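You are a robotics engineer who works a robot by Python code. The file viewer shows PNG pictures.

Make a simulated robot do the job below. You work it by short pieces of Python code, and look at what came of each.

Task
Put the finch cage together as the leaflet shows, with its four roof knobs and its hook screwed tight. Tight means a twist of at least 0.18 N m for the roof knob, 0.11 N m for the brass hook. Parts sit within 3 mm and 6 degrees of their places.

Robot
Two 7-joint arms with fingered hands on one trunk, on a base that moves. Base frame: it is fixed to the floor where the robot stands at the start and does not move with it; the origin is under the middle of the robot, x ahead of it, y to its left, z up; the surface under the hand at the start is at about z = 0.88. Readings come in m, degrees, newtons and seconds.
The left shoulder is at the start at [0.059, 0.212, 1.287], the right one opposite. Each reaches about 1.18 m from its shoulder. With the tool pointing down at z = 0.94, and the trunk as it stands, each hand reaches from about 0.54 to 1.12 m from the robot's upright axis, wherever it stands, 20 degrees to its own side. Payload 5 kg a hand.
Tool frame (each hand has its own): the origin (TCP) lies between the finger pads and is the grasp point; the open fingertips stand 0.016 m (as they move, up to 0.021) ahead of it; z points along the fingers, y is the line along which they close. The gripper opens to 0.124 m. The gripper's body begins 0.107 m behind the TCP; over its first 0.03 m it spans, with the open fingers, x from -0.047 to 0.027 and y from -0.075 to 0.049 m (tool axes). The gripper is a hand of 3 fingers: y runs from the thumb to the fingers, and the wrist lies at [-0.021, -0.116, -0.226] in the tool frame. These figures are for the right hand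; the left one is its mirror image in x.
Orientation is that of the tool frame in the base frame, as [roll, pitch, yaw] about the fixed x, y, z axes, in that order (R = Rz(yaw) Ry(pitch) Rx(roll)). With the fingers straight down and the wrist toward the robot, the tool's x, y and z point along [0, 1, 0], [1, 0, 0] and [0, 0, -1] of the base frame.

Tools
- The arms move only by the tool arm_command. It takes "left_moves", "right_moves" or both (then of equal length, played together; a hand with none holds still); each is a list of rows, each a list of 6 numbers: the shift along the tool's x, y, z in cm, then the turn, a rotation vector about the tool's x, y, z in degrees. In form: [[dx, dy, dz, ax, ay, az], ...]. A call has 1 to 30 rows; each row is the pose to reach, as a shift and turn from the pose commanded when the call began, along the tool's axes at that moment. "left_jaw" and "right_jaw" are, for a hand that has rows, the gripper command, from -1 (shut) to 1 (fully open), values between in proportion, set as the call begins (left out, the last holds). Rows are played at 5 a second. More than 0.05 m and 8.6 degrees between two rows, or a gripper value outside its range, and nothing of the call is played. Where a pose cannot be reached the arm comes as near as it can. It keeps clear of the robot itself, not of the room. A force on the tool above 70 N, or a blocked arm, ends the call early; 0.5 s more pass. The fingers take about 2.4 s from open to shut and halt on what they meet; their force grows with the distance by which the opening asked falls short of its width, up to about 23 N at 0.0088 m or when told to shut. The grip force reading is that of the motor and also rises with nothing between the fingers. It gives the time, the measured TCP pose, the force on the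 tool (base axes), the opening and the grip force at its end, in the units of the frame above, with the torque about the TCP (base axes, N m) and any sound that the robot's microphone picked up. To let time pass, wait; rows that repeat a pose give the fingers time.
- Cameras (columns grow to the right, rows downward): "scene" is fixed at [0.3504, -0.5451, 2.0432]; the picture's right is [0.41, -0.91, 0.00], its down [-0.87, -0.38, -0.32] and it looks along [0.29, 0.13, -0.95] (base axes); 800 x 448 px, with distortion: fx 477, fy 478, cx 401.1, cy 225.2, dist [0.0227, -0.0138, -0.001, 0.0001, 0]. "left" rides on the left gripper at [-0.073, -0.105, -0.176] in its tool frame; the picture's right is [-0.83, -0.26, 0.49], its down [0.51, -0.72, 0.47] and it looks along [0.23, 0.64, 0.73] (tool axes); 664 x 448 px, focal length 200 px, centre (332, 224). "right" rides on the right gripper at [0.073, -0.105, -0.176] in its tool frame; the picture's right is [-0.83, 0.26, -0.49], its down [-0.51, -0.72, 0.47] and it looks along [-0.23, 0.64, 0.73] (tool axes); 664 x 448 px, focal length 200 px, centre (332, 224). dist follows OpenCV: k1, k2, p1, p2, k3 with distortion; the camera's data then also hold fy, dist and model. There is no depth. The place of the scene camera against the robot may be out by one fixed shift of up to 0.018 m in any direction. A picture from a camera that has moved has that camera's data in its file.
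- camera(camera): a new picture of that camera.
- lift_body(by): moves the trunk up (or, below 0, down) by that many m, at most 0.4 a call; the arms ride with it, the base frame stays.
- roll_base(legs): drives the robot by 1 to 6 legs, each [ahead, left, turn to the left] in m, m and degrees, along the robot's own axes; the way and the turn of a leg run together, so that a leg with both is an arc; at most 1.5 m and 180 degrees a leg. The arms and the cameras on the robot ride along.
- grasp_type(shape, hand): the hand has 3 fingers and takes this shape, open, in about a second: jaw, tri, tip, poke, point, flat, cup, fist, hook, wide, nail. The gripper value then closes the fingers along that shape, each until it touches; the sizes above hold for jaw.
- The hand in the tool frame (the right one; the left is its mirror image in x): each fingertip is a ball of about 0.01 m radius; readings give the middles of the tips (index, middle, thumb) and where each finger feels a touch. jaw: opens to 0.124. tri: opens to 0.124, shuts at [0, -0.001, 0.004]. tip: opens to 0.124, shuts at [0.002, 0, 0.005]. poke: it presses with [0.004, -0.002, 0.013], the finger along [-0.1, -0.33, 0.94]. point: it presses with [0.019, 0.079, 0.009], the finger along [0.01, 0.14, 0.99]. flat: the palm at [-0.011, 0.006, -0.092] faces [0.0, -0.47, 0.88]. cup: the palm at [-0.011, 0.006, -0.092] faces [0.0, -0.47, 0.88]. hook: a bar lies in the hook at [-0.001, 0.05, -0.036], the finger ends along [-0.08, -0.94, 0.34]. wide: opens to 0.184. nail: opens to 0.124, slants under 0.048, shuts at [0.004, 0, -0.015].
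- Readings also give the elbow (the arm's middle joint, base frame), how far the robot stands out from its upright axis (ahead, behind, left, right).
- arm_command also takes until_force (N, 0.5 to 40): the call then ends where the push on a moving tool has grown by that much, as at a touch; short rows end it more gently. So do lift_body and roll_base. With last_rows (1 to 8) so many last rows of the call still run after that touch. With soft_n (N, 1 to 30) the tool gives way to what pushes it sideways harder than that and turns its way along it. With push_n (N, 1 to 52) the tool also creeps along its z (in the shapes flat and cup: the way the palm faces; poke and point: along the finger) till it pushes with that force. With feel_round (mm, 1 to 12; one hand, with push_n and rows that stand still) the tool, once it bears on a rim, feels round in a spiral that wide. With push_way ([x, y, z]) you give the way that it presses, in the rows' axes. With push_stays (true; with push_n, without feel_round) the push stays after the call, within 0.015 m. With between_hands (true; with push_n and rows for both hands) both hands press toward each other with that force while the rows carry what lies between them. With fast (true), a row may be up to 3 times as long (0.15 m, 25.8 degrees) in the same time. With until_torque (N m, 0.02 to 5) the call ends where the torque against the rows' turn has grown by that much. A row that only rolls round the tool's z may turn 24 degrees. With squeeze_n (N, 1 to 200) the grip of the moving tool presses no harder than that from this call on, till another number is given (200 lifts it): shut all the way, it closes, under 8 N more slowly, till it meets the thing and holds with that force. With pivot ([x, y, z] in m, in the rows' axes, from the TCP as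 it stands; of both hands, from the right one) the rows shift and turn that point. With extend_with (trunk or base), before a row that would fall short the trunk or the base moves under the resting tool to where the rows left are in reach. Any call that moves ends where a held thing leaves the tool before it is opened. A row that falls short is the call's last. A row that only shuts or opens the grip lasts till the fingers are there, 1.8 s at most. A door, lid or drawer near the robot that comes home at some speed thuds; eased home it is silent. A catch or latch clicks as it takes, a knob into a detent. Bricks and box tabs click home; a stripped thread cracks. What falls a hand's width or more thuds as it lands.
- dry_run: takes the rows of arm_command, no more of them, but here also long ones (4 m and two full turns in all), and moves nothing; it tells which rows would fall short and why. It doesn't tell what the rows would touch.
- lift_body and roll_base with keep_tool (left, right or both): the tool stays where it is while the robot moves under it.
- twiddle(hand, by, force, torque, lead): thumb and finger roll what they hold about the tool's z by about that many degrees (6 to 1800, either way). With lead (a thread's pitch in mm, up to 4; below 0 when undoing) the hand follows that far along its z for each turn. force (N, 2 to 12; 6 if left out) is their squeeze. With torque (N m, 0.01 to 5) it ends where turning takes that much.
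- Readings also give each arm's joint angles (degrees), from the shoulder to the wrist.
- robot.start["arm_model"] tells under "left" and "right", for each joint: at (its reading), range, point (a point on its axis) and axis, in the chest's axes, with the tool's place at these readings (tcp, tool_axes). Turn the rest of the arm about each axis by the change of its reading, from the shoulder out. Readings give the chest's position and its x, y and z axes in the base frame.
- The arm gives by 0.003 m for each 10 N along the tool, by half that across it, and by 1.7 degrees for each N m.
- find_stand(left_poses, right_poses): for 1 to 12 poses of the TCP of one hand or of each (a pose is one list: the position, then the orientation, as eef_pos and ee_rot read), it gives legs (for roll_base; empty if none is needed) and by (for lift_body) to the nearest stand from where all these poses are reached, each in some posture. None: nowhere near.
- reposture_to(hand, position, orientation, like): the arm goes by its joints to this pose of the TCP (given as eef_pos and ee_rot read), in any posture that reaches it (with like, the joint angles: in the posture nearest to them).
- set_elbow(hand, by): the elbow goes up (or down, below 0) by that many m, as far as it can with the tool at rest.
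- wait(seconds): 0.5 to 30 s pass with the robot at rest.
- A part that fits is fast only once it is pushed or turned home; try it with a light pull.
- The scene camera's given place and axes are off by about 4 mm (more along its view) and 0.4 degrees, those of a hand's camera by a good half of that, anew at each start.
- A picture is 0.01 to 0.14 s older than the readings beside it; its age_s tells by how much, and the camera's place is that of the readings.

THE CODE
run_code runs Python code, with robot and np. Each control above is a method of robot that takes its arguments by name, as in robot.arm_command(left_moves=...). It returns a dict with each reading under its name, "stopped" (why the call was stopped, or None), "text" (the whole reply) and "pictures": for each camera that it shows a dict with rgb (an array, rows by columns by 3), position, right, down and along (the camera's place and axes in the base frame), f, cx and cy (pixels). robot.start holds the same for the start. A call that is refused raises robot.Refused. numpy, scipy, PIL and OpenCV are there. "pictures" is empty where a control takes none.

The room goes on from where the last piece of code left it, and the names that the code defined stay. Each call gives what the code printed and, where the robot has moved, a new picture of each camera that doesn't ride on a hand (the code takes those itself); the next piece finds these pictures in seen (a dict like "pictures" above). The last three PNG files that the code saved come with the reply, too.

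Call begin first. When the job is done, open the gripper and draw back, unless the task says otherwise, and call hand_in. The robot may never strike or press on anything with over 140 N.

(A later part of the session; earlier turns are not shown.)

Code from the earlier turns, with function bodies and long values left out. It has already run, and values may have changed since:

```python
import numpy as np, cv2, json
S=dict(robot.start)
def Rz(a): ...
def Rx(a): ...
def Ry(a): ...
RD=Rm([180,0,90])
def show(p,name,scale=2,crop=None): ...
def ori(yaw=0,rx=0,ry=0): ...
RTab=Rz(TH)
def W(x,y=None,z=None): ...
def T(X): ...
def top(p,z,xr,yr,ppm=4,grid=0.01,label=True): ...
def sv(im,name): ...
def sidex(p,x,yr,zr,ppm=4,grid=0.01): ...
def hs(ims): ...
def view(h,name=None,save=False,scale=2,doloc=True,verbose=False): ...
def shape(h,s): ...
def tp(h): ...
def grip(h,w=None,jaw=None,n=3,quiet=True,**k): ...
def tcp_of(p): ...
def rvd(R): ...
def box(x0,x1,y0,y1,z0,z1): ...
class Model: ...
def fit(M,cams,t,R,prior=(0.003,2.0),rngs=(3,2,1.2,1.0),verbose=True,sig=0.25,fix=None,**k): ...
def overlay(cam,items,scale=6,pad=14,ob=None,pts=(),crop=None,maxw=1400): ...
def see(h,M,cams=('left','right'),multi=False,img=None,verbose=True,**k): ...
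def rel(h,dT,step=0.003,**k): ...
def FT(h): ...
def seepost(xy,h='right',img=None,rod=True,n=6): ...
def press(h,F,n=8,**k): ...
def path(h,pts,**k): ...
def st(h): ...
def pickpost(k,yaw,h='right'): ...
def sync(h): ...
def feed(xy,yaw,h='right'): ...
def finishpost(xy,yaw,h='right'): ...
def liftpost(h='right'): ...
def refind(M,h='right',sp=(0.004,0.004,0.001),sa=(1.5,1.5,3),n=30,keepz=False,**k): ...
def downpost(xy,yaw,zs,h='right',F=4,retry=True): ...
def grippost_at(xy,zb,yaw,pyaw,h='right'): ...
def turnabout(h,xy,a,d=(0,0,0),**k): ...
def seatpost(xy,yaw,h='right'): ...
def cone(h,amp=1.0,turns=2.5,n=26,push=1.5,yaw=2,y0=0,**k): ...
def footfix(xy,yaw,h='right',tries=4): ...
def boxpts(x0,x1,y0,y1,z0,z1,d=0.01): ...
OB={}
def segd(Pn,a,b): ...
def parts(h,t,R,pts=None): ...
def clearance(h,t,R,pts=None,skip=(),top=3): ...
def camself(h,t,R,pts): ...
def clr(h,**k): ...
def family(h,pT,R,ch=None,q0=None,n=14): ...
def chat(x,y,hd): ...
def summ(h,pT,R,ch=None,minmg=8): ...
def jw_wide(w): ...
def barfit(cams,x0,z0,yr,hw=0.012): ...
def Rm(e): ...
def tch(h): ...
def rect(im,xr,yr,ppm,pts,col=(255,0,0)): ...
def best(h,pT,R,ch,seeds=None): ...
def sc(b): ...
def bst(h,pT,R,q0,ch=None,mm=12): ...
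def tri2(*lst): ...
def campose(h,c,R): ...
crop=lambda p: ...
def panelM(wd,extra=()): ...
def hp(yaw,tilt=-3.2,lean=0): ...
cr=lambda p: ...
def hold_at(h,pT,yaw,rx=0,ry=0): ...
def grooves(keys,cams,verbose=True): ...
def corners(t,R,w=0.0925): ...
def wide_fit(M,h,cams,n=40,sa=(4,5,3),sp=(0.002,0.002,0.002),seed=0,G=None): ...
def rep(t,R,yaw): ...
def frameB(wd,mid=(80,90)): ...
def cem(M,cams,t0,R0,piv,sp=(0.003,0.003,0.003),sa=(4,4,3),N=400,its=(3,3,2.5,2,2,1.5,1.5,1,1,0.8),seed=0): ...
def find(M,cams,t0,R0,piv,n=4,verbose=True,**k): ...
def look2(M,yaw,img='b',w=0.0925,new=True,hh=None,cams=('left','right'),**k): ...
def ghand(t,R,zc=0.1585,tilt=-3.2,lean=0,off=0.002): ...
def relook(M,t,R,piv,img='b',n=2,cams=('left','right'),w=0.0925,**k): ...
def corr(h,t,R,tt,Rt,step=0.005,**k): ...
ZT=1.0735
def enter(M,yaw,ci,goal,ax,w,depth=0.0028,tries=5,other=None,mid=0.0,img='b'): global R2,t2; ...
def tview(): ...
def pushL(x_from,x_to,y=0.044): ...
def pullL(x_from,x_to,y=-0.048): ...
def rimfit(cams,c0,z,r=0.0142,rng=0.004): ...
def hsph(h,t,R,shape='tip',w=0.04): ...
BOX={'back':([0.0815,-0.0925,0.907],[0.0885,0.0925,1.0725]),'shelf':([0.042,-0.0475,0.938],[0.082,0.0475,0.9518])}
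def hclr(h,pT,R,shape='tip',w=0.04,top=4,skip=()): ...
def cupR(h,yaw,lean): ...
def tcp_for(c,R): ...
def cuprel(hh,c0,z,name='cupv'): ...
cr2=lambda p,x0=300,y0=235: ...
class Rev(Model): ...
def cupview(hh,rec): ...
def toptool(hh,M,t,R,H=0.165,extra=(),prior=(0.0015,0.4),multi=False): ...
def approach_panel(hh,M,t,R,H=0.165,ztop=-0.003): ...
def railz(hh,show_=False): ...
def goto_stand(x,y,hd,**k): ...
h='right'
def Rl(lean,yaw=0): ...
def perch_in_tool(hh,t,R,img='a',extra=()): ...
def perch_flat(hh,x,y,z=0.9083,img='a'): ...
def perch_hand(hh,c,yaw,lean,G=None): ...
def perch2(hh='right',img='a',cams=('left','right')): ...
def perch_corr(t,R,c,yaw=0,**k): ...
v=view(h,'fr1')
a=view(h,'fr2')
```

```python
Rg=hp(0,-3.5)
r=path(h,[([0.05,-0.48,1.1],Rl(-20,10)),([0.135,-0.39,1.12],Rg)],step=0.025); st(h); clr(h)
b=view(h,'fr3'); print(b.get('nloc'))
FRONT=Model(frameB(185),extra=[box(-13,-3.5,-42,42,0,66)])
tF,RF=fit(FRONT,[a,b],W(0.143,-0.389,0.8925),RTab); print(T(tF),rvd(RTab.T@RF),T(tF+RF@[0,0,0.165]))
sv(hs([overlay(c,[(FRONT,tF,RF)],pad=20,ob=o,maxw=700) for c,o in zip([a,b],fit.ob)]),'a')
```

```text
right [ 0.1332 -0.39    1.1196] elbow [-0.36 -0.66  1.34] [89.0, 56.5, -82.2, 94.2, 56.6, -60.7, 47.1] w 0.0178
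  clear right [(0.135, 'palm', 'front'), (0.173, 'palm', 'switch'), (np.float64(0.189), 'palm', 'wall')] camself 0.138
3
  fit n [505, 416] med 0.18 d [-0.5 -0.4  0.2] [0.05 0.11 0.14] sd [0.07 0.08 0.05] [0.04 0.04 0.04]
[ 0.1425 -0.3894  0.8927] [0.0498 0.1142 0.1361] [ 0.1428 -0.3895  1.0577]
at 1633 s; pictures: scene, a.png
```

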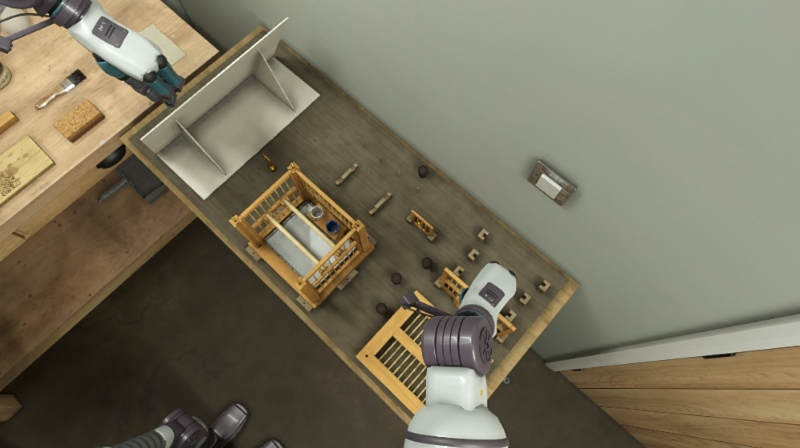

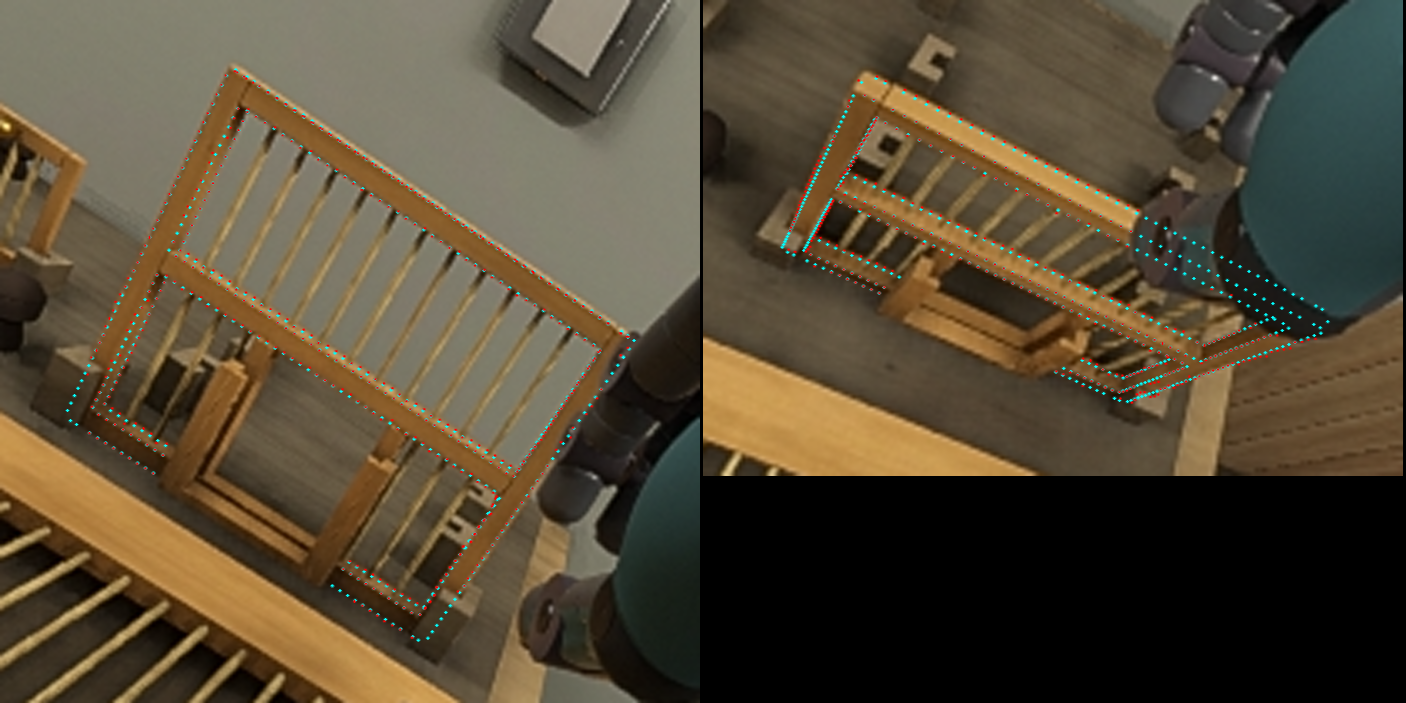

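```python
FRONTtop=Model(frameB(185),keep=lambda p,d:p[:,2]>0.12)
pT=T(tF+RF@[0,0,0.165])+[0.0003,0.002,-0.003]
r=path(h,[(pT+[0,0,0.024],Rg)],step=0.012,until_force=4,hold=3); st(h)
v=view(h); c=T(tcp_of(v)[0]); print('cam',c,v.get('nloc')); d,t1,R1=toptool(h,FRONTtop,tF,RF)
e=pT-(c+tp(h))/2
r=rel(h,e,step=0.003,until_force=2.5,hold=3,quiet=True); st(h)
v=view(h); c=T(tcp_of(v)[0]); print('cam',c); d,t1,R1=toptool(h,FRONTtop,tF,RF); tch(h); print(railz(h))
sv(overlay(toptool.p,[(FRONTtop,t1,R1)],pad=40,ob=fit.ob[0],maxw=1000),'a')
```

```text
right [ 0.1423 -0.3869  1.0791] elbow [-0.35 -0.66  1.32] [87.4, 55.4, -84.2, 92.4, 54.5, -57.3, 48.4] w 0.0178
cam [ 0.1421 -0.3874  1.0797] 3
  top in tool [-0.9 -1.7 19.8] [0.3  3.03 0.39] 3 [115]
right [ 0.145  -0.3871  1.0535] elbow [-0.35 -0.65  1.31] [85.4, 54.9, -84.3, 91.5, 52.9, -55.7, 49.2] w 0.0178
cam [ 0.1436 -0.3868  1.0544]
  top in tool [-1.6 -1.7 -5.4] [0.32 3.3  0.37] 3 [133]
  w 0.0178 F 0.1 tips [[0.0097, 0.019, 0.0044], [-0.0152, 0.02, 0.0048], [0.0005, -0.0212, 0.0038]] touch None force [-0.16, 0.19, -0.18] [-0.03, 0.03, -0.02]
-0.0044
at 1639 s; pictures: scene, a.png
```

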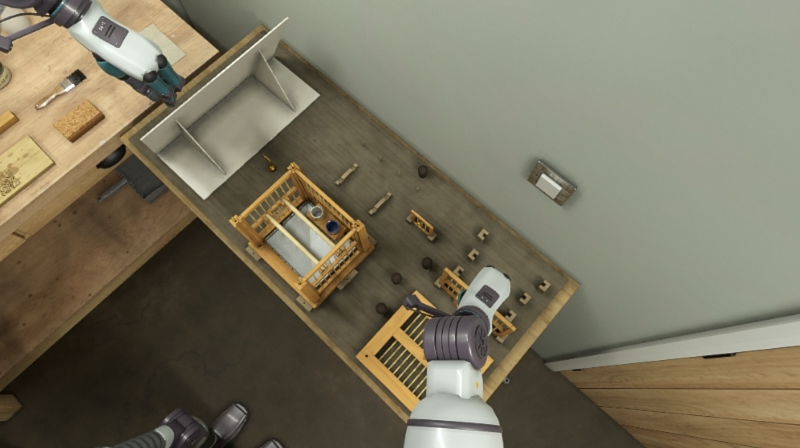

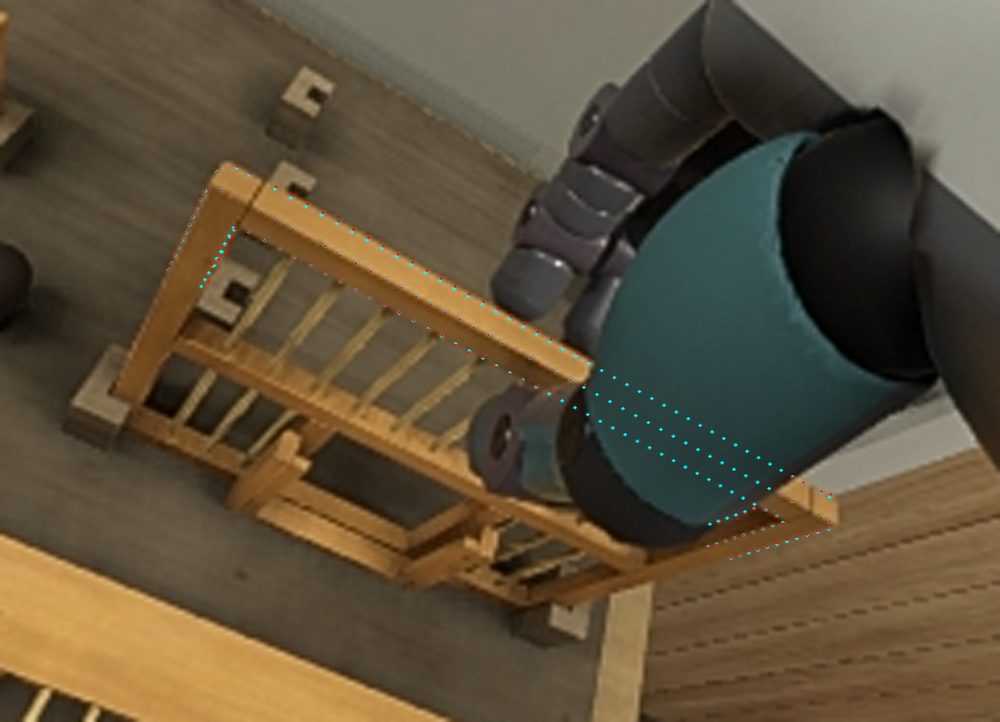

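```python
r=rel(h,(-0.0008,0,0.0006),step=0.002,hold=2,quiet=True)
grip(h,jaw=-1,n=5,squeeze_n=13); st(h); tch(h); print(railz(h))
for dz in (0.006,0.008,0.01,0.016):
    r=rel(h,(0,0,dz),step=0.002,hold=2,quiet=True,until_force=4); rz=railz(h); print(tp(h),rz,S[h+'_gripper_width'],S[h+'_wrist_force'])
    if r['stopped'] or rz>-0.001: break
tch(h)
d,t1,R1=toptool(h,FRONT,tF+[0,0,tp(h)[2]-1.0542],RF)
sv(overlay(toptool.p,[(FRONT,t1,R1)],pad=40,ob=fit.ob[0],maxw=1000),'a')
```

```text
right [ 0.142  -0.388   1.0544] elbow [-0.35 -0.66  1.31] [85.5, 55.0, -84.2, 91.7, 52.9, -55.7, 49.1] w 0.0016
  w 0.0016 F 12.8 tips [[0.0084, 0.0107, 0.0053], [-0.0157, 0.0116, 0.0049], [0.0007, -0.0115, 0.0044]] touch [[0.0083, 0.0045, 0.0051], [-0.0143, 0.0037, 0.0056], [-0.0003, -0.0041, 0.0033]] force [0.05, -0.06, 0.48] [0.0, 0.02, 0.01]
-0.0058
[ 0.143  -0.3888  1.0594] -0.0064 0.0016 [-0.7, -0.6, -0.1]
[ 0.1441 -0.3879  1.0673] -0.0054 0.0016 [-0.6, 0.3, -0.1]
[ 0.1441 -0.3889  1.0786] -0.0058 0.0016 [0.2, -0.4, -0.9]
[ 0.1448 -0.3887  1.0939] -0.007 0.0016 [0.7, 0.2, -0.4]
  w 0.0016 F 13.0 tips [[0.0084, 0.0107, 0.0053], [-0.0157, 0.0116, 0.0049], [0.0007, -0.0115, 0.0044]] touch [[0.008, 0.0035, 0.0042], [-0.0152, 0.004, 0.0049], [0.0001, -0.0041, 0.0044]] force [-0.04, -0.02, -0.62] [-0.04, -0.01, -0.02]
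  top in tool [-2.1  0.1 -3. ] [ 0.21  3.02 -1.41] 3 [458]
at 1647 s; pictures: scene, a.png
```

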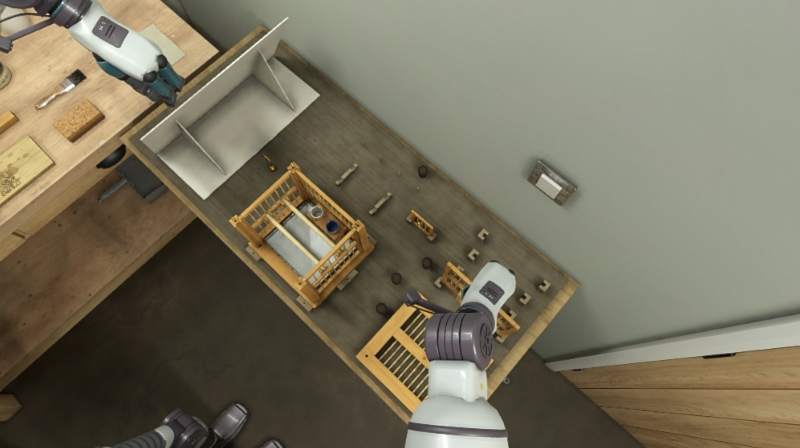

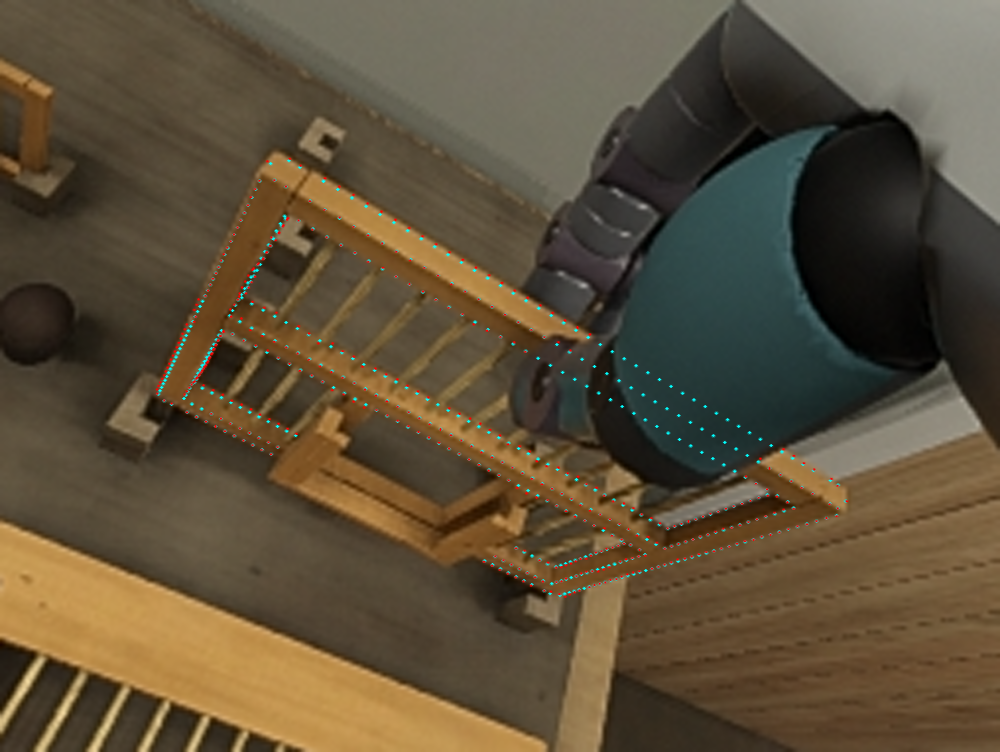

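```python
OB.pop('front',None); BOX.pop('front',None)
r=path(h,[([0.14,-0.389,1.19],Rg),([0.1,-0.37,1.285],Rg)],step=0.012); print(railz(h)); st(h)
r=path(h,[([-0.085,0.002,1.283],Rg)],step=0.015); print(railz(h)); st(h); clr(h)
pc=campose('left',[-0.085,0.27,1.27],ori(-70)); print(hclr('left',pc,ori(-70),'tip',0.01,top=3))
r=path('left',[(pc+[0,0.01,0.08],ori(-70)),(pc,ori(-70))],step=0.02,until_force=5); st('left'); clr('left')
t2,R2=look2(FRONT,0,w=0.0925,n=3)
g=grooves([(-0.085,0.1),(-0.085,-0.1)],list(see.ps.values()))
```

```text
-0.0082
right [ 0.0986 -0.3694  1.2843] elbow [-0.36 -0.66  1.4 ] [99.8, 57.0, -77.4, 99.0, 64.9, -74.7, 45.2] w 0.0016
-0.0124
right [-0.0851  0.003   1.2824] elbow [-0.22 -0.46  1.44] [104.5, 25.9, -80.9, 117.1, 59.9, -99.2, 88.4] w 0.0015
  clear right [(0.276, 'palm', 'postNR'), (0.278, 'palm', 'postNL'), (0.298, 'palm', 'sideR')] camself 0.152
[(0.0613, 'index', 'sideL'), (0.0717, 'index', 'FL'), (0.0718, 'middle', 'rodFL')]
left [0.019  0.1965 1.0934] elbow [-0.4   0.51  1.34] [90.6, 55.7, -85.8, 89.7, 111.0, -59.9, -45.4] w 0.0097
  clear left [(0.077, 'wrist', 'leaflet'), (0.091, 'palm', 'leaflet'), (0.103, 'fore', 'leaflet')] camself 0.036
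  scores [269, 306, 282, 312]  fit n [152, 441] med 0.19 d [ 0. -0. -0.] [-0.01  0.   -0.01] sd [0.06 0.12 0.12] [0.06 0.03 0.03]
  obj [-0.083   0.0009  1.1195] rot [ 0.16 -0.83 -1.54] inhand [-0.0014 -0.0077  0.1618] [ 0.28  2.81 -1.32]
  corners [array([ -80.5,   93.4, 1119.8]), array([ -85.5,  -91.6, 1119.2])]
  post (-0.085, 0.1) top [  -0.5   -0.7 1073.6] yaw -3.83 [233, 464]
  post (-0.085, -0.1) top [  -0.7    1.2 1075.4] yaw 1.57 [307, 431]
at 1667 s; pictures: scene, b.png
```

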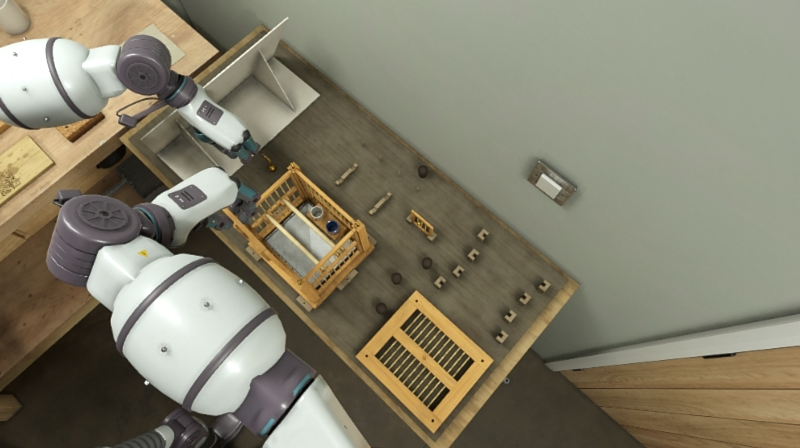

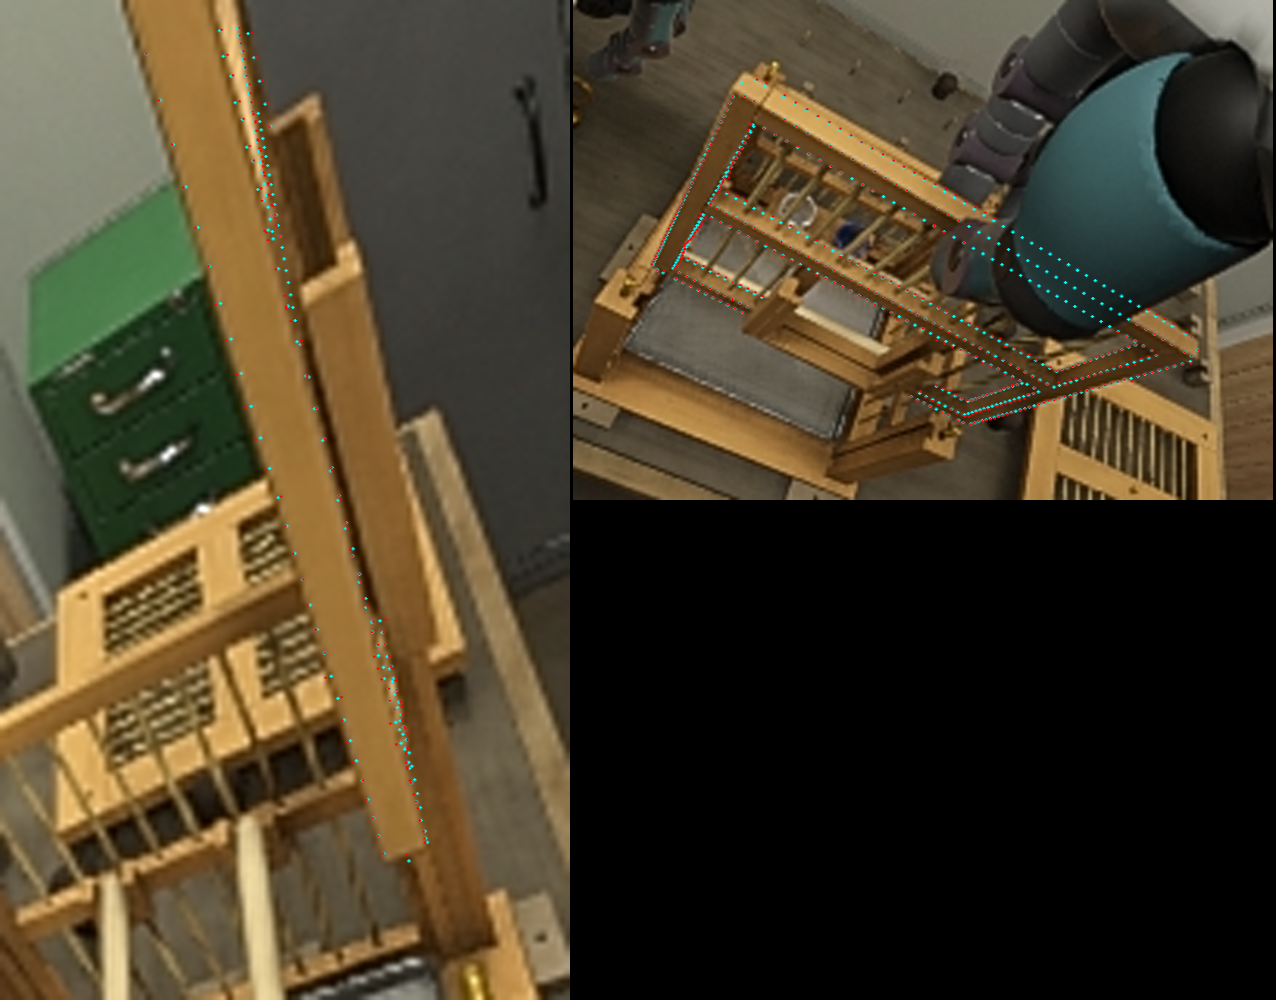

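```python
Rt=RTab@Rx(-1.2)     # left corner lower
r=corr(h,t2,R2,W(-0.085,0,1.104),Rt,until_force=2.5)
t2,R2=look2(FRONT,0,w=0.0925,n=1,sa=(0.7,)*3,sp=(0.001,)*3,img=None)
sv(hs([top(see.ps[c],ZT,(-0.103,-0.067),yr,10,0.005) for c,yr in (('left',(0.082,0.118)),('right',(0.082,0.118)),('right',(-0.118,-0.082)))]),'a')
```

```text
scores [222, 353]  fit n [162, 436] med 0.15 d [-0.  -0.   0.1] [-0.1  -0.01 -0.02] sd [0.04 0.09 0.1 ] [0.06 0.03 0.02]
  obj [-0.0839 -0.0005  1.1051] rot [-1.64 -0.24 -0.26] inhand [-0.0013 -0.0077  0.1611] [-0.13  2.64 -1.49]
  corners [array([ -83.5,   91.9, 1102.5]), array([ -84.3,  -93. , 1107.7])]
at 1669 s; pictures: scene, a.png
```

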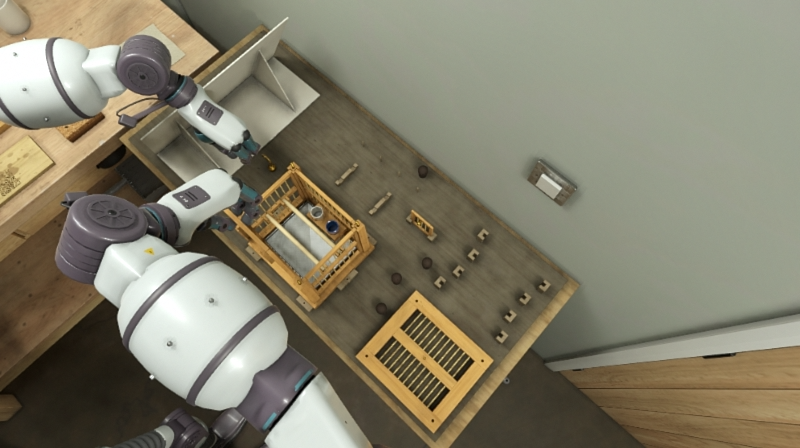

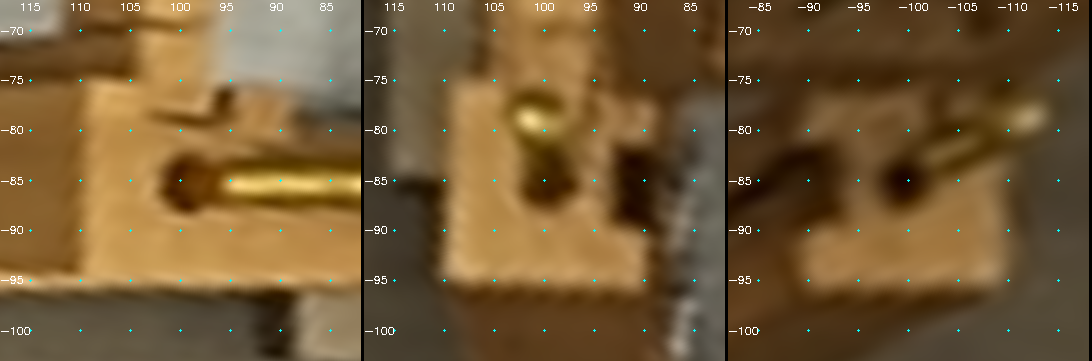

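```python
r=corr(h,t2,R2,W(-0.0857,0,1.079),Rt,until_force=2.5)
t2,R2=look2(FRONT,0,w=0.0925,n=1,sa=(0.7,)*3,sp=(0.001,)*3,img=None)
a=(not r['stopped']) and enter(FRONT,0,0,-0.0857,0,0.0925,mid=-0.0002,tries=3); print(a)
if a: print(enter(FRONT,0,1,-0.0857,0,0.0925,other=True,depth=0.004,tries=2))
```

```text
scores [308, 255]  fit n [173, 445] med 0.19 d [ 0.  0. -0.] [ 0.02 -0.    0.01] sd [0.06 0.11 0.11] [0.07 0.03 0.03]
  obj [-0.0865 -0.0023  1.0785] rot [-1.39  0.15  1.66] inhand [-0.0029 -0.0078  0.1618] [-0.32  2.68 -0.1 ]
  corners [array([ -89.2,   90.1, 1076.2]), array([ -83.8,  -94.8, 1080.7])]
  corners [array([ -89.2,   90.1, 1076.2]), array([ -83.8,  -94.8, 1080.7])]
  scores [329, 328]  fit n [190, 438] med 0.21 d [0. 0. 0.] [ 0.01 -0.01  0.01] sd [0.05 0.13 0.11] [0.06 0.03 0.02]
  obj [-0.083  -0.      1.0726] rot [-1.24  0.14  1.72] inhand [-0.0031 -0.0077  0.1624] [-0.15  2.71 -0.02]
  corners [array([ -85.8,   92.4, 1070.6]), array([ -80.2,  -92.4, 1074.6])]
  F [-0.49, -0.15, -0.32] [0.4, -0.1, -1.2]
  corners [array([ -85.8,   92.4, 1070.6]), array([ -80.2,  -92.4, 1074.6])]
in
True
  corners [array([ -85.8,   92.4, 1070.6]), array([ -80.2,  -92.4, 1074.6])]
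  scores [309, 332]  fit n [194, 438] med 0.2 d [-0. -0.  0.] [-0.01 -0.   -0.  ] sd [0.05 0.11 0.1 ] [0.06 0.03 0.02]
  obj [-0.086   0.0005  1.0701] rot [-1.65  0.03 -0.54] inhand [-0.0026 -0.0084  0.1606] [-0.57  2.54 -0.48]
  corners [array([ -85.1,   93. , 1067.5]), array([ -86.8,  -91.9, 1072.8])]
  F [-0.1, -0.22, -0.39] [0.2, -0.3, -0.1]
  corners [array([ -85.1,   93. , 1067.5]), array([ -86.8,  -91.9, 1072.8])]
  scores [276, 276]  fit n [93, 440] med 0.18 d [ 0. -0.  0.] [-0. -0.  0.] sd [0.07 0.1  0.11] [0.06 0.03 0.03]
  obj [-0.0854  0.001   1.0649] rot [-1.24  0.13  0.13] inhand [-0.0021 -0.0081  0.1616] [-0.09  2.63 -0.33]
  corners [array([ -85.6,   93.4, 1062.9]), array([ -85.2,  -91.5, 1066.9])]
  F [0.58, -0.05, -0.71] [0.1, -0.5, -1.0]
  corners [array([ -85.6,   93.4, 1062.9]), array([ -85.2,  -91.5, 1066.9])]
True
at 1678 s; pictures: scene, b.png
```

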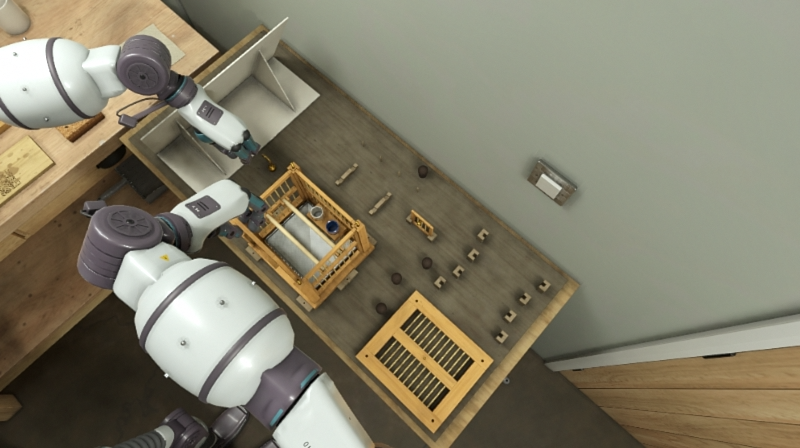

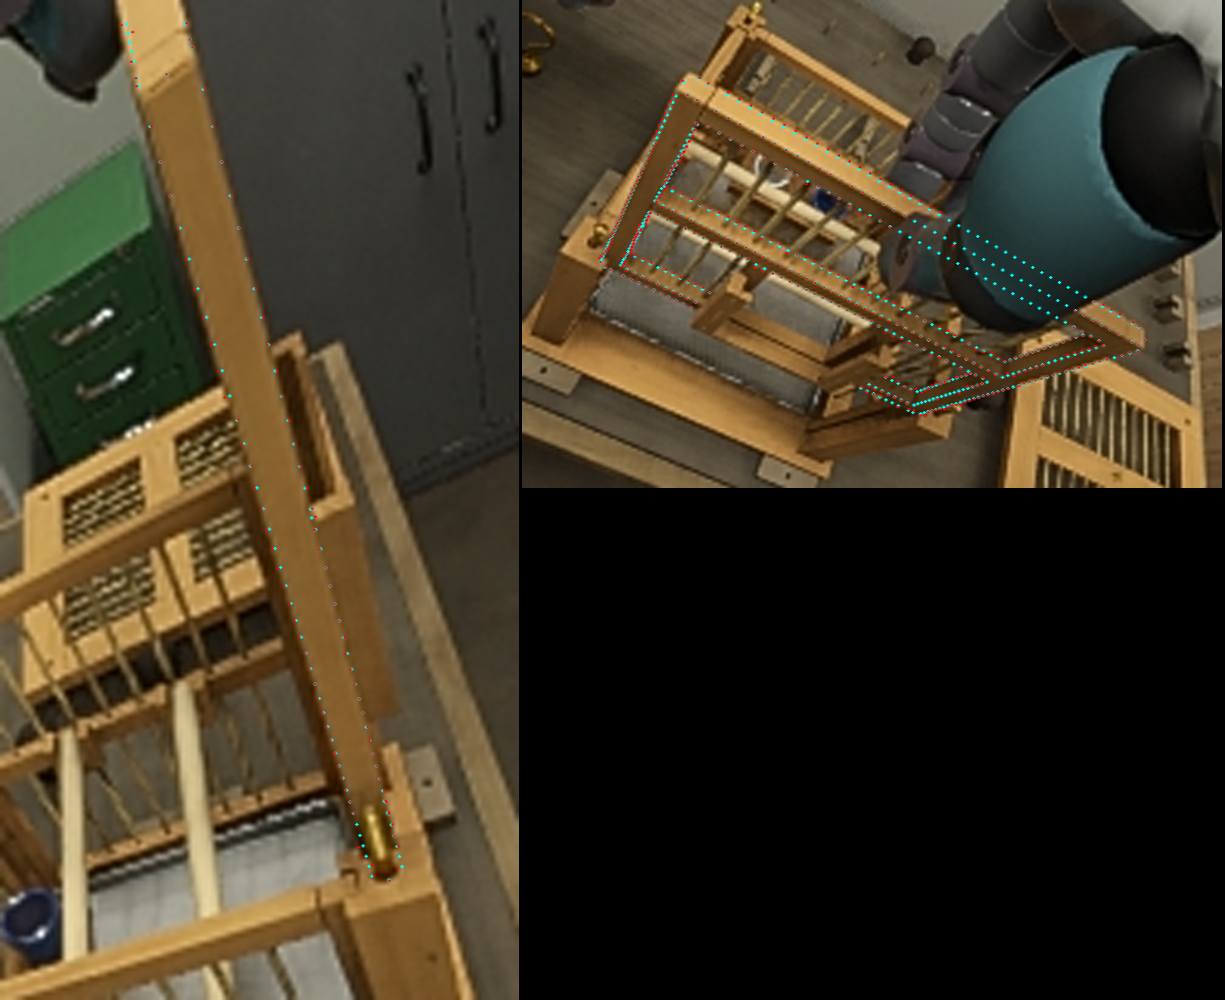

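```python
for z in (1.05,0.985,0.93):
    r=corr(h,t2,R2,W(-0.0854,0.0002,z),RTab,until_force=3)
    t2,R2=look2(FRONT,0,w=0.0925,n=1,sa=(0.7,)*3,sp=(0.001,)*3); print(S['right_wrist_force'])
    if r['stopped']: break
clr(h)
```

```text
scores [274, 272]  fit n [113, 447] med 0.19 d [-0.1  0.   0.2] [-0.1  -0.03 -0.05] sd [0.07 0.12 0.11] [0.06 0.03 0.03]
  obj [-0.0858  0.001   1.0506] rot [-0.03 -0.06  0.02] inhand [-0.002  -0.0081  0.161 ] [-0.3   2.49 -0.46]
  corners [array([ -85.8,   93.5, 1050.6]), array([ -85.8,  -91.5, 1050.7])]
[-0.1, 0.1, -1.0]
  scores [324, 311]  fit n [246, 427] med 0.21 d [-0.  0.  0.] [0.01 0.01 0.01] sd [0.08 0.12 0.1 ] [0.06 0.04 0.03]
  obj [-0.0858  0.0002  0.9852] rot [ 0.51  0.46 -0.17] inhand [-0.0008 -0.0095  0.1611] [ 0.2   3.   -0.71]
  corners [array([-85.5,  92.7, 986.1]), array([-86. , -92.3, 984.4])]
[-0.2, 0.3, -1.0]
  scores [286, 286]  fit n [198, 376] med 0.16 d [-0.2  0.3  0.2] [ 0.11  0.09 -0.01] sd [0.09 0.15 0.13] [0.07 0.04 0.03]
  obj [-0.0861  0.0014  0.9308] rot [ 0.09  0.1  -0.43] inhand [-0.0006 -0.0094  0.161 ] [ 0.16  3.03 -1.  ]
  corners [array([-85.5,  93.9, 931. ]), array([-86.8, -91.1, 930.7])]
[-1.2, 0.0, -1.4]
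  clear right [(0.108, 'palm', 'postNR'), (0.112, 'palm', 'postNL'), (0.125, 'palm', 'sideR')] camself 0.157
at 1686 s; pictures: scene, b.png
```

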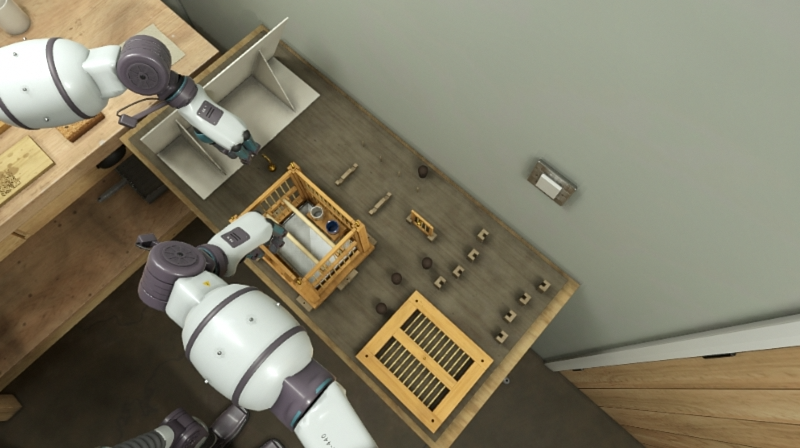

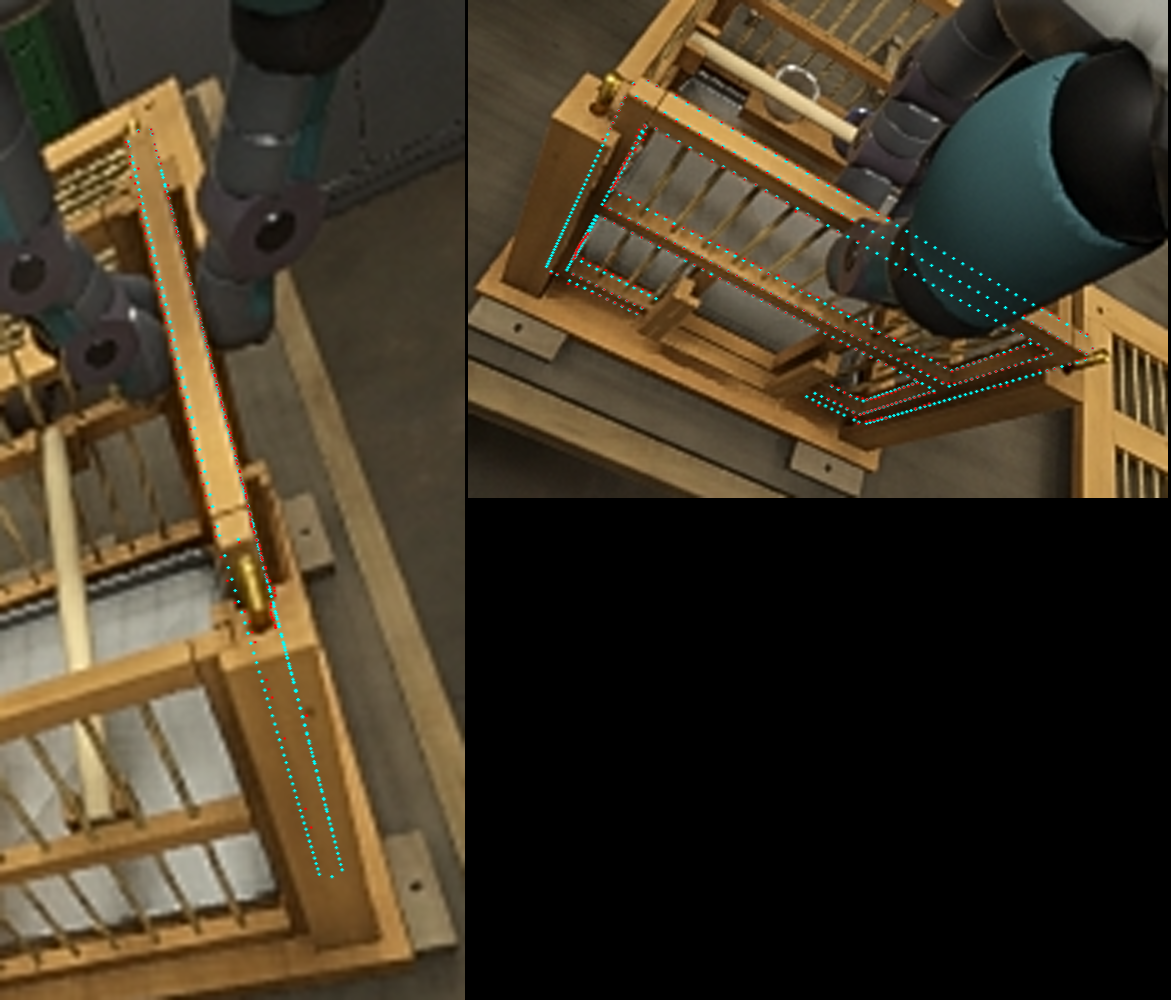

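```python
r=corr(h,t2,R2,W(-0.0854,0.0002,0.9045),RTab,step=0.0015,until_force=2.5)
t2,R2=look2(FRONT,0,w=0.0925,n=1,sa=(0.7,)*3,sp=(0.001,)*3); print(S['right_wrist_force'])
```

```text
t=1690.1 stop=stopped in row 18 (right hand): the force on the tool changed by as much as was asked; the commanded pose now lies on the row's line, as far along as the tool got pos=[0.4696, -0.1709, 1.0682] rot=[177.1, 0.2, 72.1] F=[0.7, -0.1, 0.4] T=[0.01, 0.0, 0.0] w=0.0001 gf=13.2
   > right_touch: [[0.008, 0.0044, 0.0049], [-0.016, 0.0029, 0.0045], [-0.0002, -0.004, 0.0048]]
   > right joints allow a turn about the tool's z of: [80.0, -250.0]
   > stopped in row 18 (right hand): the force on the tool changed by as much as was asked; the commanded pose now lies on the row's line, as far along as the tool got
   err [0.4 0.3 2.8] [ 0.08  0.12 -0.31]
  scores [249, 247]  fit n [103, 417] med 0.16 d [ 0.  0. -0.] [ 0.04 -0.    0.02] sd [0.08 0.11 0.12] [0.07 0.03 0.04]
  obj [-0.085  -0.0004  0.9069] rot [-0.1   0.13  0.05] inhand [-0.0024 -0.0089  0.162 ] [ 0.02  2.97 -0.48]
  corners [array([-85.1,  92.1, 906.7]), array([-84.9, -92.9, 907. ])]
[0.7, -0.1, 0.4]
at 1690 s; pictures: scene, b.png
```

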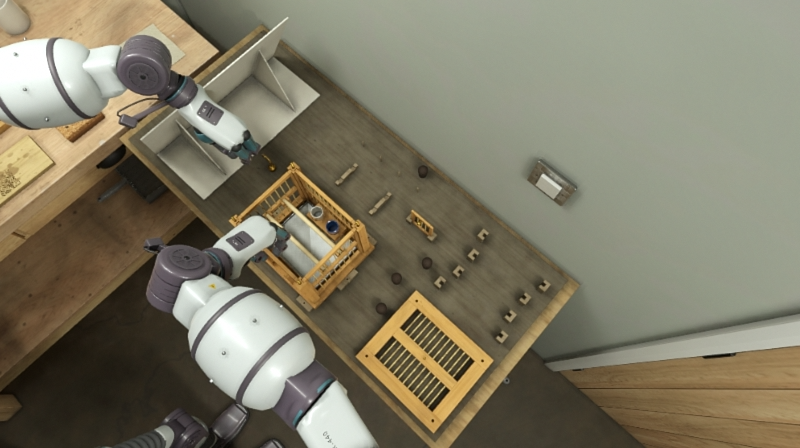

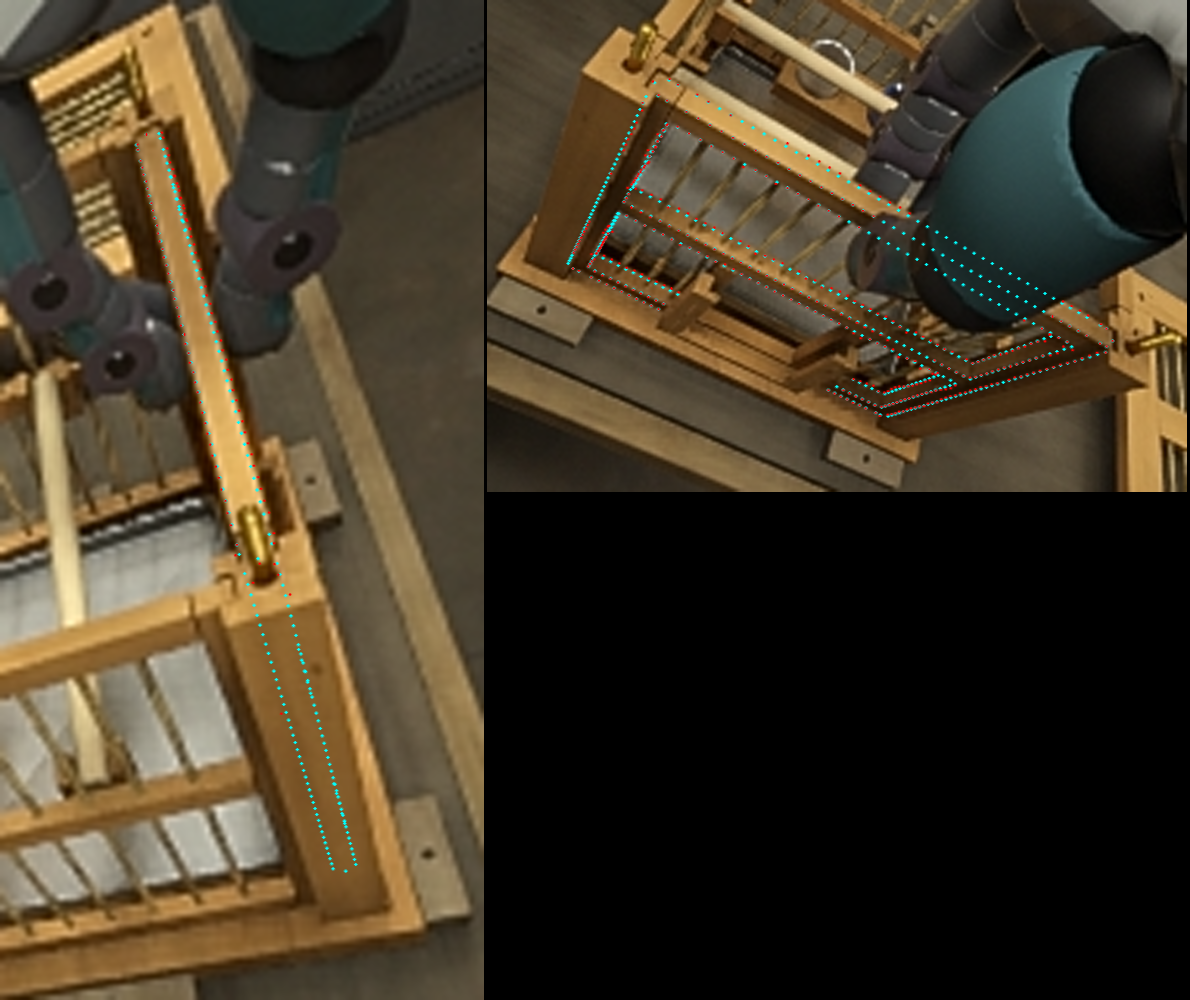

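```python
sync(h); grip(h,0.022,n=5,squeeze_n=200); print(S['right_gripper_width'])
r=rel(h,[0,0,0.03],step=0.006,hold=1,quiet=True,until_force=4)
OB['frontc']=np.array([[-0.085,y,z] for y in np.arange(-0.09,0.091,0.012) for z in np.linspace(0.91,1.072,10)])
BOX['frontc']=([-0.0885,-0.0925,0.907],[-0.0815,0.0925,1.0725]); BOX['guides']=([-0.099,-0.042,0.907],[-0.0885,0.042,0.975])
for pT,R in [([-0.14,-0.07,0.98],Rl(-20,15)),([-0.16,-0.07,0.95],Rl(-5,20)),([-0.165,-0.05,0.93],Rl(10,30))]:
    print(hclr(h,pT,R,'jaw',0.02,top=3),summ(h,pT,R),T(W(pT)+R@[0.073,-0.105,-0.176]))
```

```text
0.0207
[(0.0002, 'middle', 'frontc'), (0.0021, 'middle', 'NR'), (0.013, 'middle', 'rodNR')] elbow z 1.01..1.44 best (1.07, 12, 4, (0.024, 'palm', 'postNR'), 0.149) [-0.3123 -0.0406  1.1095]
[(0.0073, 'middle', 'frontc'), (0.0125, 'middle', 'NR'), (0.0195, 'index', 'guides')] elbow z 1.05..1.43 best (1.05, 15, 4, (0.018, 'palm', 'postNR'), 0.138) [-0.2977 -0.0424  1.1162]
[(-0.0058, 'middle', 'guides'), (0.0043, 'middle', 'frontc'), (0.0094, 'palmB', 'frontc')] elbow z 1.03..1.48 best (1.03, 23, 4, (0.007, 'palm', 'frontc'), 0.118) [-0.2646 -0.0232  1.1216]
at 1694 s; pictures: scene
```

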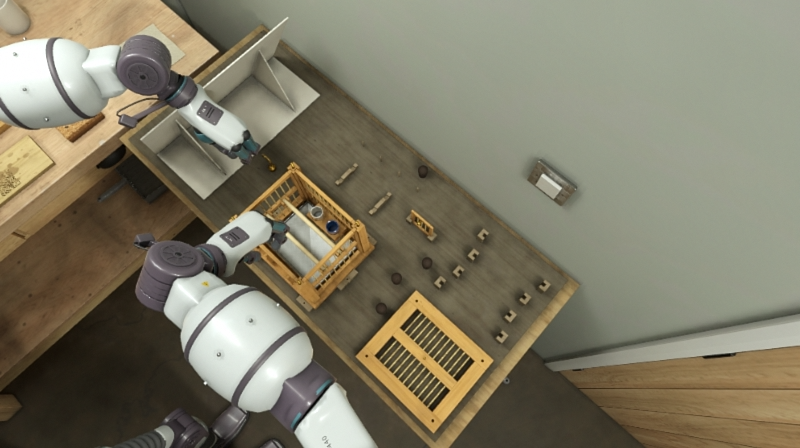

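```python
def Rd(phi,yaw=90): return RTab@Ry(-phi)@Rz(yaw)@RD
r=path(h,[([-0.09,-0.02,1.17],Rl(0,5))]); 
r=path('left',[([0.02,0.21,1.2],ori(-70)),([0.02,0.23,1.29],ori(-65))]); clr('left')
print(RTab.T@Rd(35)[:,2])
for stand in [(-0.68,-0.08,2),(-0.62,0.0,10),(-0.68,0.05,0),(-0.68,0.1,5),(-0.66,0.1,-10),(-0.6,0.1,-5)]:
    ch=chat(*stand); print('STAND',stand)
    print('  pick',summ('right',[0.2,-0.165,0.945],Rd(35),ch))
    print('  hi  ',summ('right',[-0.1,0,1.04],Rd(35),ch))
    print('  lo  ',summ('right',[-0.1,0,0.965],Rd(35),ch))
print(hclr(h,[0.2,-0.165,0.945],Rd(35),'tip',0.02)); print(hclr(h,[-0.102,0,1.02],Rd(35),'tip',0.02))
```

```text
clear left [(0.237, 'palm', 'leaflet'), (0.254, 'fore', 'leaflet'), (0.262, 'wrist', 'leaflet')] camself 0.027
[ 0.5736  0.     -0.8192]
STAND (-0.68, -0.08, 2)
  pick elbow z 1.04..1.36 best (1.04, 34, 2, (0.024, 'palm', 'postFR'), 0.006)
  hi   elbow z 1.03..1.51 best (1.03, 21, 4, (np.float64(0.027), 'elbow', 'table'), 0.03)
  lo   elbow z 1.06..1.45 best (1.06, 24, 4, (0.036, 'palm', 'frontc'), 0.053)
STAND (-0.62, 0.0, 10)
  pick elbow z 1.01..1.39 best (1.05, 54, 6, (0.024, 'palm', 'postFR'), 0.019)
  hi   none; best (1.03, 5, 4, (np.float64(0.025), 'elbow', 'table'), 0.03)
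  lo   elbow z 1.01..1.39 best (1.01, 10, 4, (np.float64(0.01), 'elbow', 'table'), 0.037)
STAND (-0.68, 0.05, 0)
  pick elbow z 1.04..1.35 best (1.04, 37, 2, (0.024, 'palm', 'postFR'), 0.005)
  hi   elbow z 1.07..1.48 best (1.07, 17, 4, (0.057, 'palm', 'frontc'), 0.029)
  lo   elbow z 1.04..1.42 best (1.04, 21, 4, (0.036, 'palm', 'frontc'), 0.035)
STAND (-0.68, 0.1, 5)
  pick elbow z 1.03..1.34 best (1.03, 30, 6, (np.float64(0.024), 'elbow', 'table'), 0.001)
  hi   elbow z 1.06..1.46 best (1.06, 14, 4, (np.float64(0.054), 'elbow', 'table'), 0.022)
  lo   elbow z 1.04..1.41 best (1.04, 18, 4, (0.036, 'palm', 'frontc'), 0.03)
STAND (-0.66, 0.1, -10)
  pick elbow z 1.06..1.32 best (1.06, 31, 2, (0.024, 'palm', 'postFR'), 0.009)
  hi   elbow z 1.05..1.5 best (1.05, 19, 4, (np.float64(0.045), 'elbow', 'table'), 0.016)
  lo   elbow z 1.03..1.44 best (1.08, 23, 4, (0.036, 'palm', 'frontc'), 0.041)
STAND (-0.6, 0.1, -5)
  pick elbow z 1.04..1.36 best (1.04, 44, 6, (0.024, 'palm', 'postFR'), 0.007)
  hi   elbow z 1.02..1.47 best (1.02, 9, 4, (np.float64(0.014), 'elbow', 'table'), 0.011)
  lo   elbow z 1.06..1.41 best (1.06, 13, 4, (0.036, 'palm', 'frontc'), 0.039)
[(0.0239, 'index', 'FR'), (0.0266, 'palmA', 'FR'), (0.0346, 'index', 'rodFR'), (0.0378, 'palmA', 'rodFR')]
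[(0.0007, 'thumb', 'frontc'), (0.0023, 'index', 'frontc'), (0.0113, 'middle', 'frontc'), (0.0301, 'index', 'guides')]
at 1697 s; pictures: scene
```

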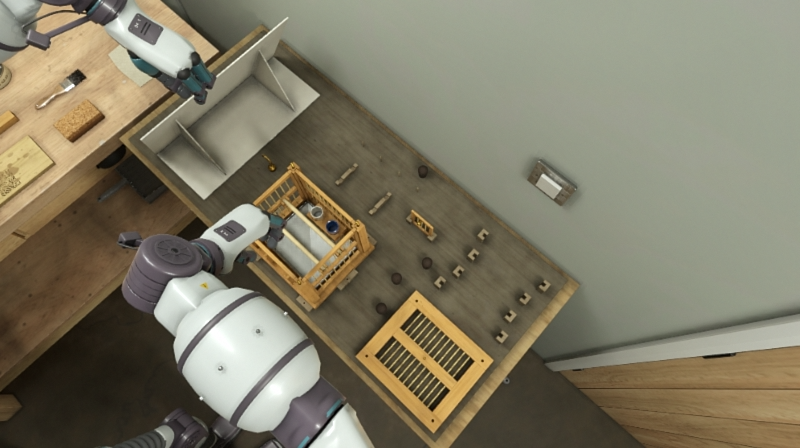

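```python
shape(h,'tip'); grip(h,0.012,n=3)
BOX['door']=([0.195,-0.205,0.89],[0.22,-0.125,0.96])
ps_=[([0.22,-0.26,0.97],Rl(-15,25)),([0.24,-0.25,0.96],Rl(-30,45)),([0.26,-0.24,0.975],Rl(5,10))]
for pT,R in ps_: print(hclr(h,pT,R,'tip',0.012,top=2),summ(h,pT,R),T(W(pT)+R@[0.073,-0.105,-0.176]))
r=path(h,[([0.05,-0.25,1.17],Rl(-5,20)),([0.21,-0.27,1.08],Rl(-15,25)),ps_[0]],step=0.025,until_force=5); st(h); clr(h)
a=view(h,'do1'); print(a.get('nloc')); show(a,'a',2)
sv(sidex(a,0.2075,(-0.215,-0.115),(0.885,0.97),10,0.005),'b')
```

```text
[(0.0389, 'index', 'door'), (0.051, 'thumb', 'door')] elbow z 1.02..1.42 best (1.24, 64, 3, (np.float64(0.122), 'palm', 'wall'), 0.119) [ 0.0559 -0.256   1.1128]
[(0.0337, 'index', 'door'), (0.0446, 'thumb', 'door')] elbow z 1.04..1.34 best (1.12, 55, 2, (np.float64(0.107), 'wrist', 'table'), 0.068) [ 0.0619 -0.3249  1.0599]
[(0.0355, 'thumb', 'door'), (0.0517, 'middle', 'wall')] elbow z 1.11..1.41 best (1.22, 47, 2, (np.float64(0.047), 'palm', 'wall'), 0.111) [ 0.1594 -0.1836  1.1595]
right [ 0.2213 -0.2606  0.9724] elbow [-0.29 -0.58  1.26] [80.3, 42.4, -87.3, 75.8, 59.5, -27.8, 24.4] w 0.0127
  clear right [(np.float64(0.122), 'palm', 'wall'), (0.125, 'palm', 'switch'), (0.127, 'cam', 'postFR')] camself 0.121
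None
at 1725 s; pictures: scene, a.png, b.png
```

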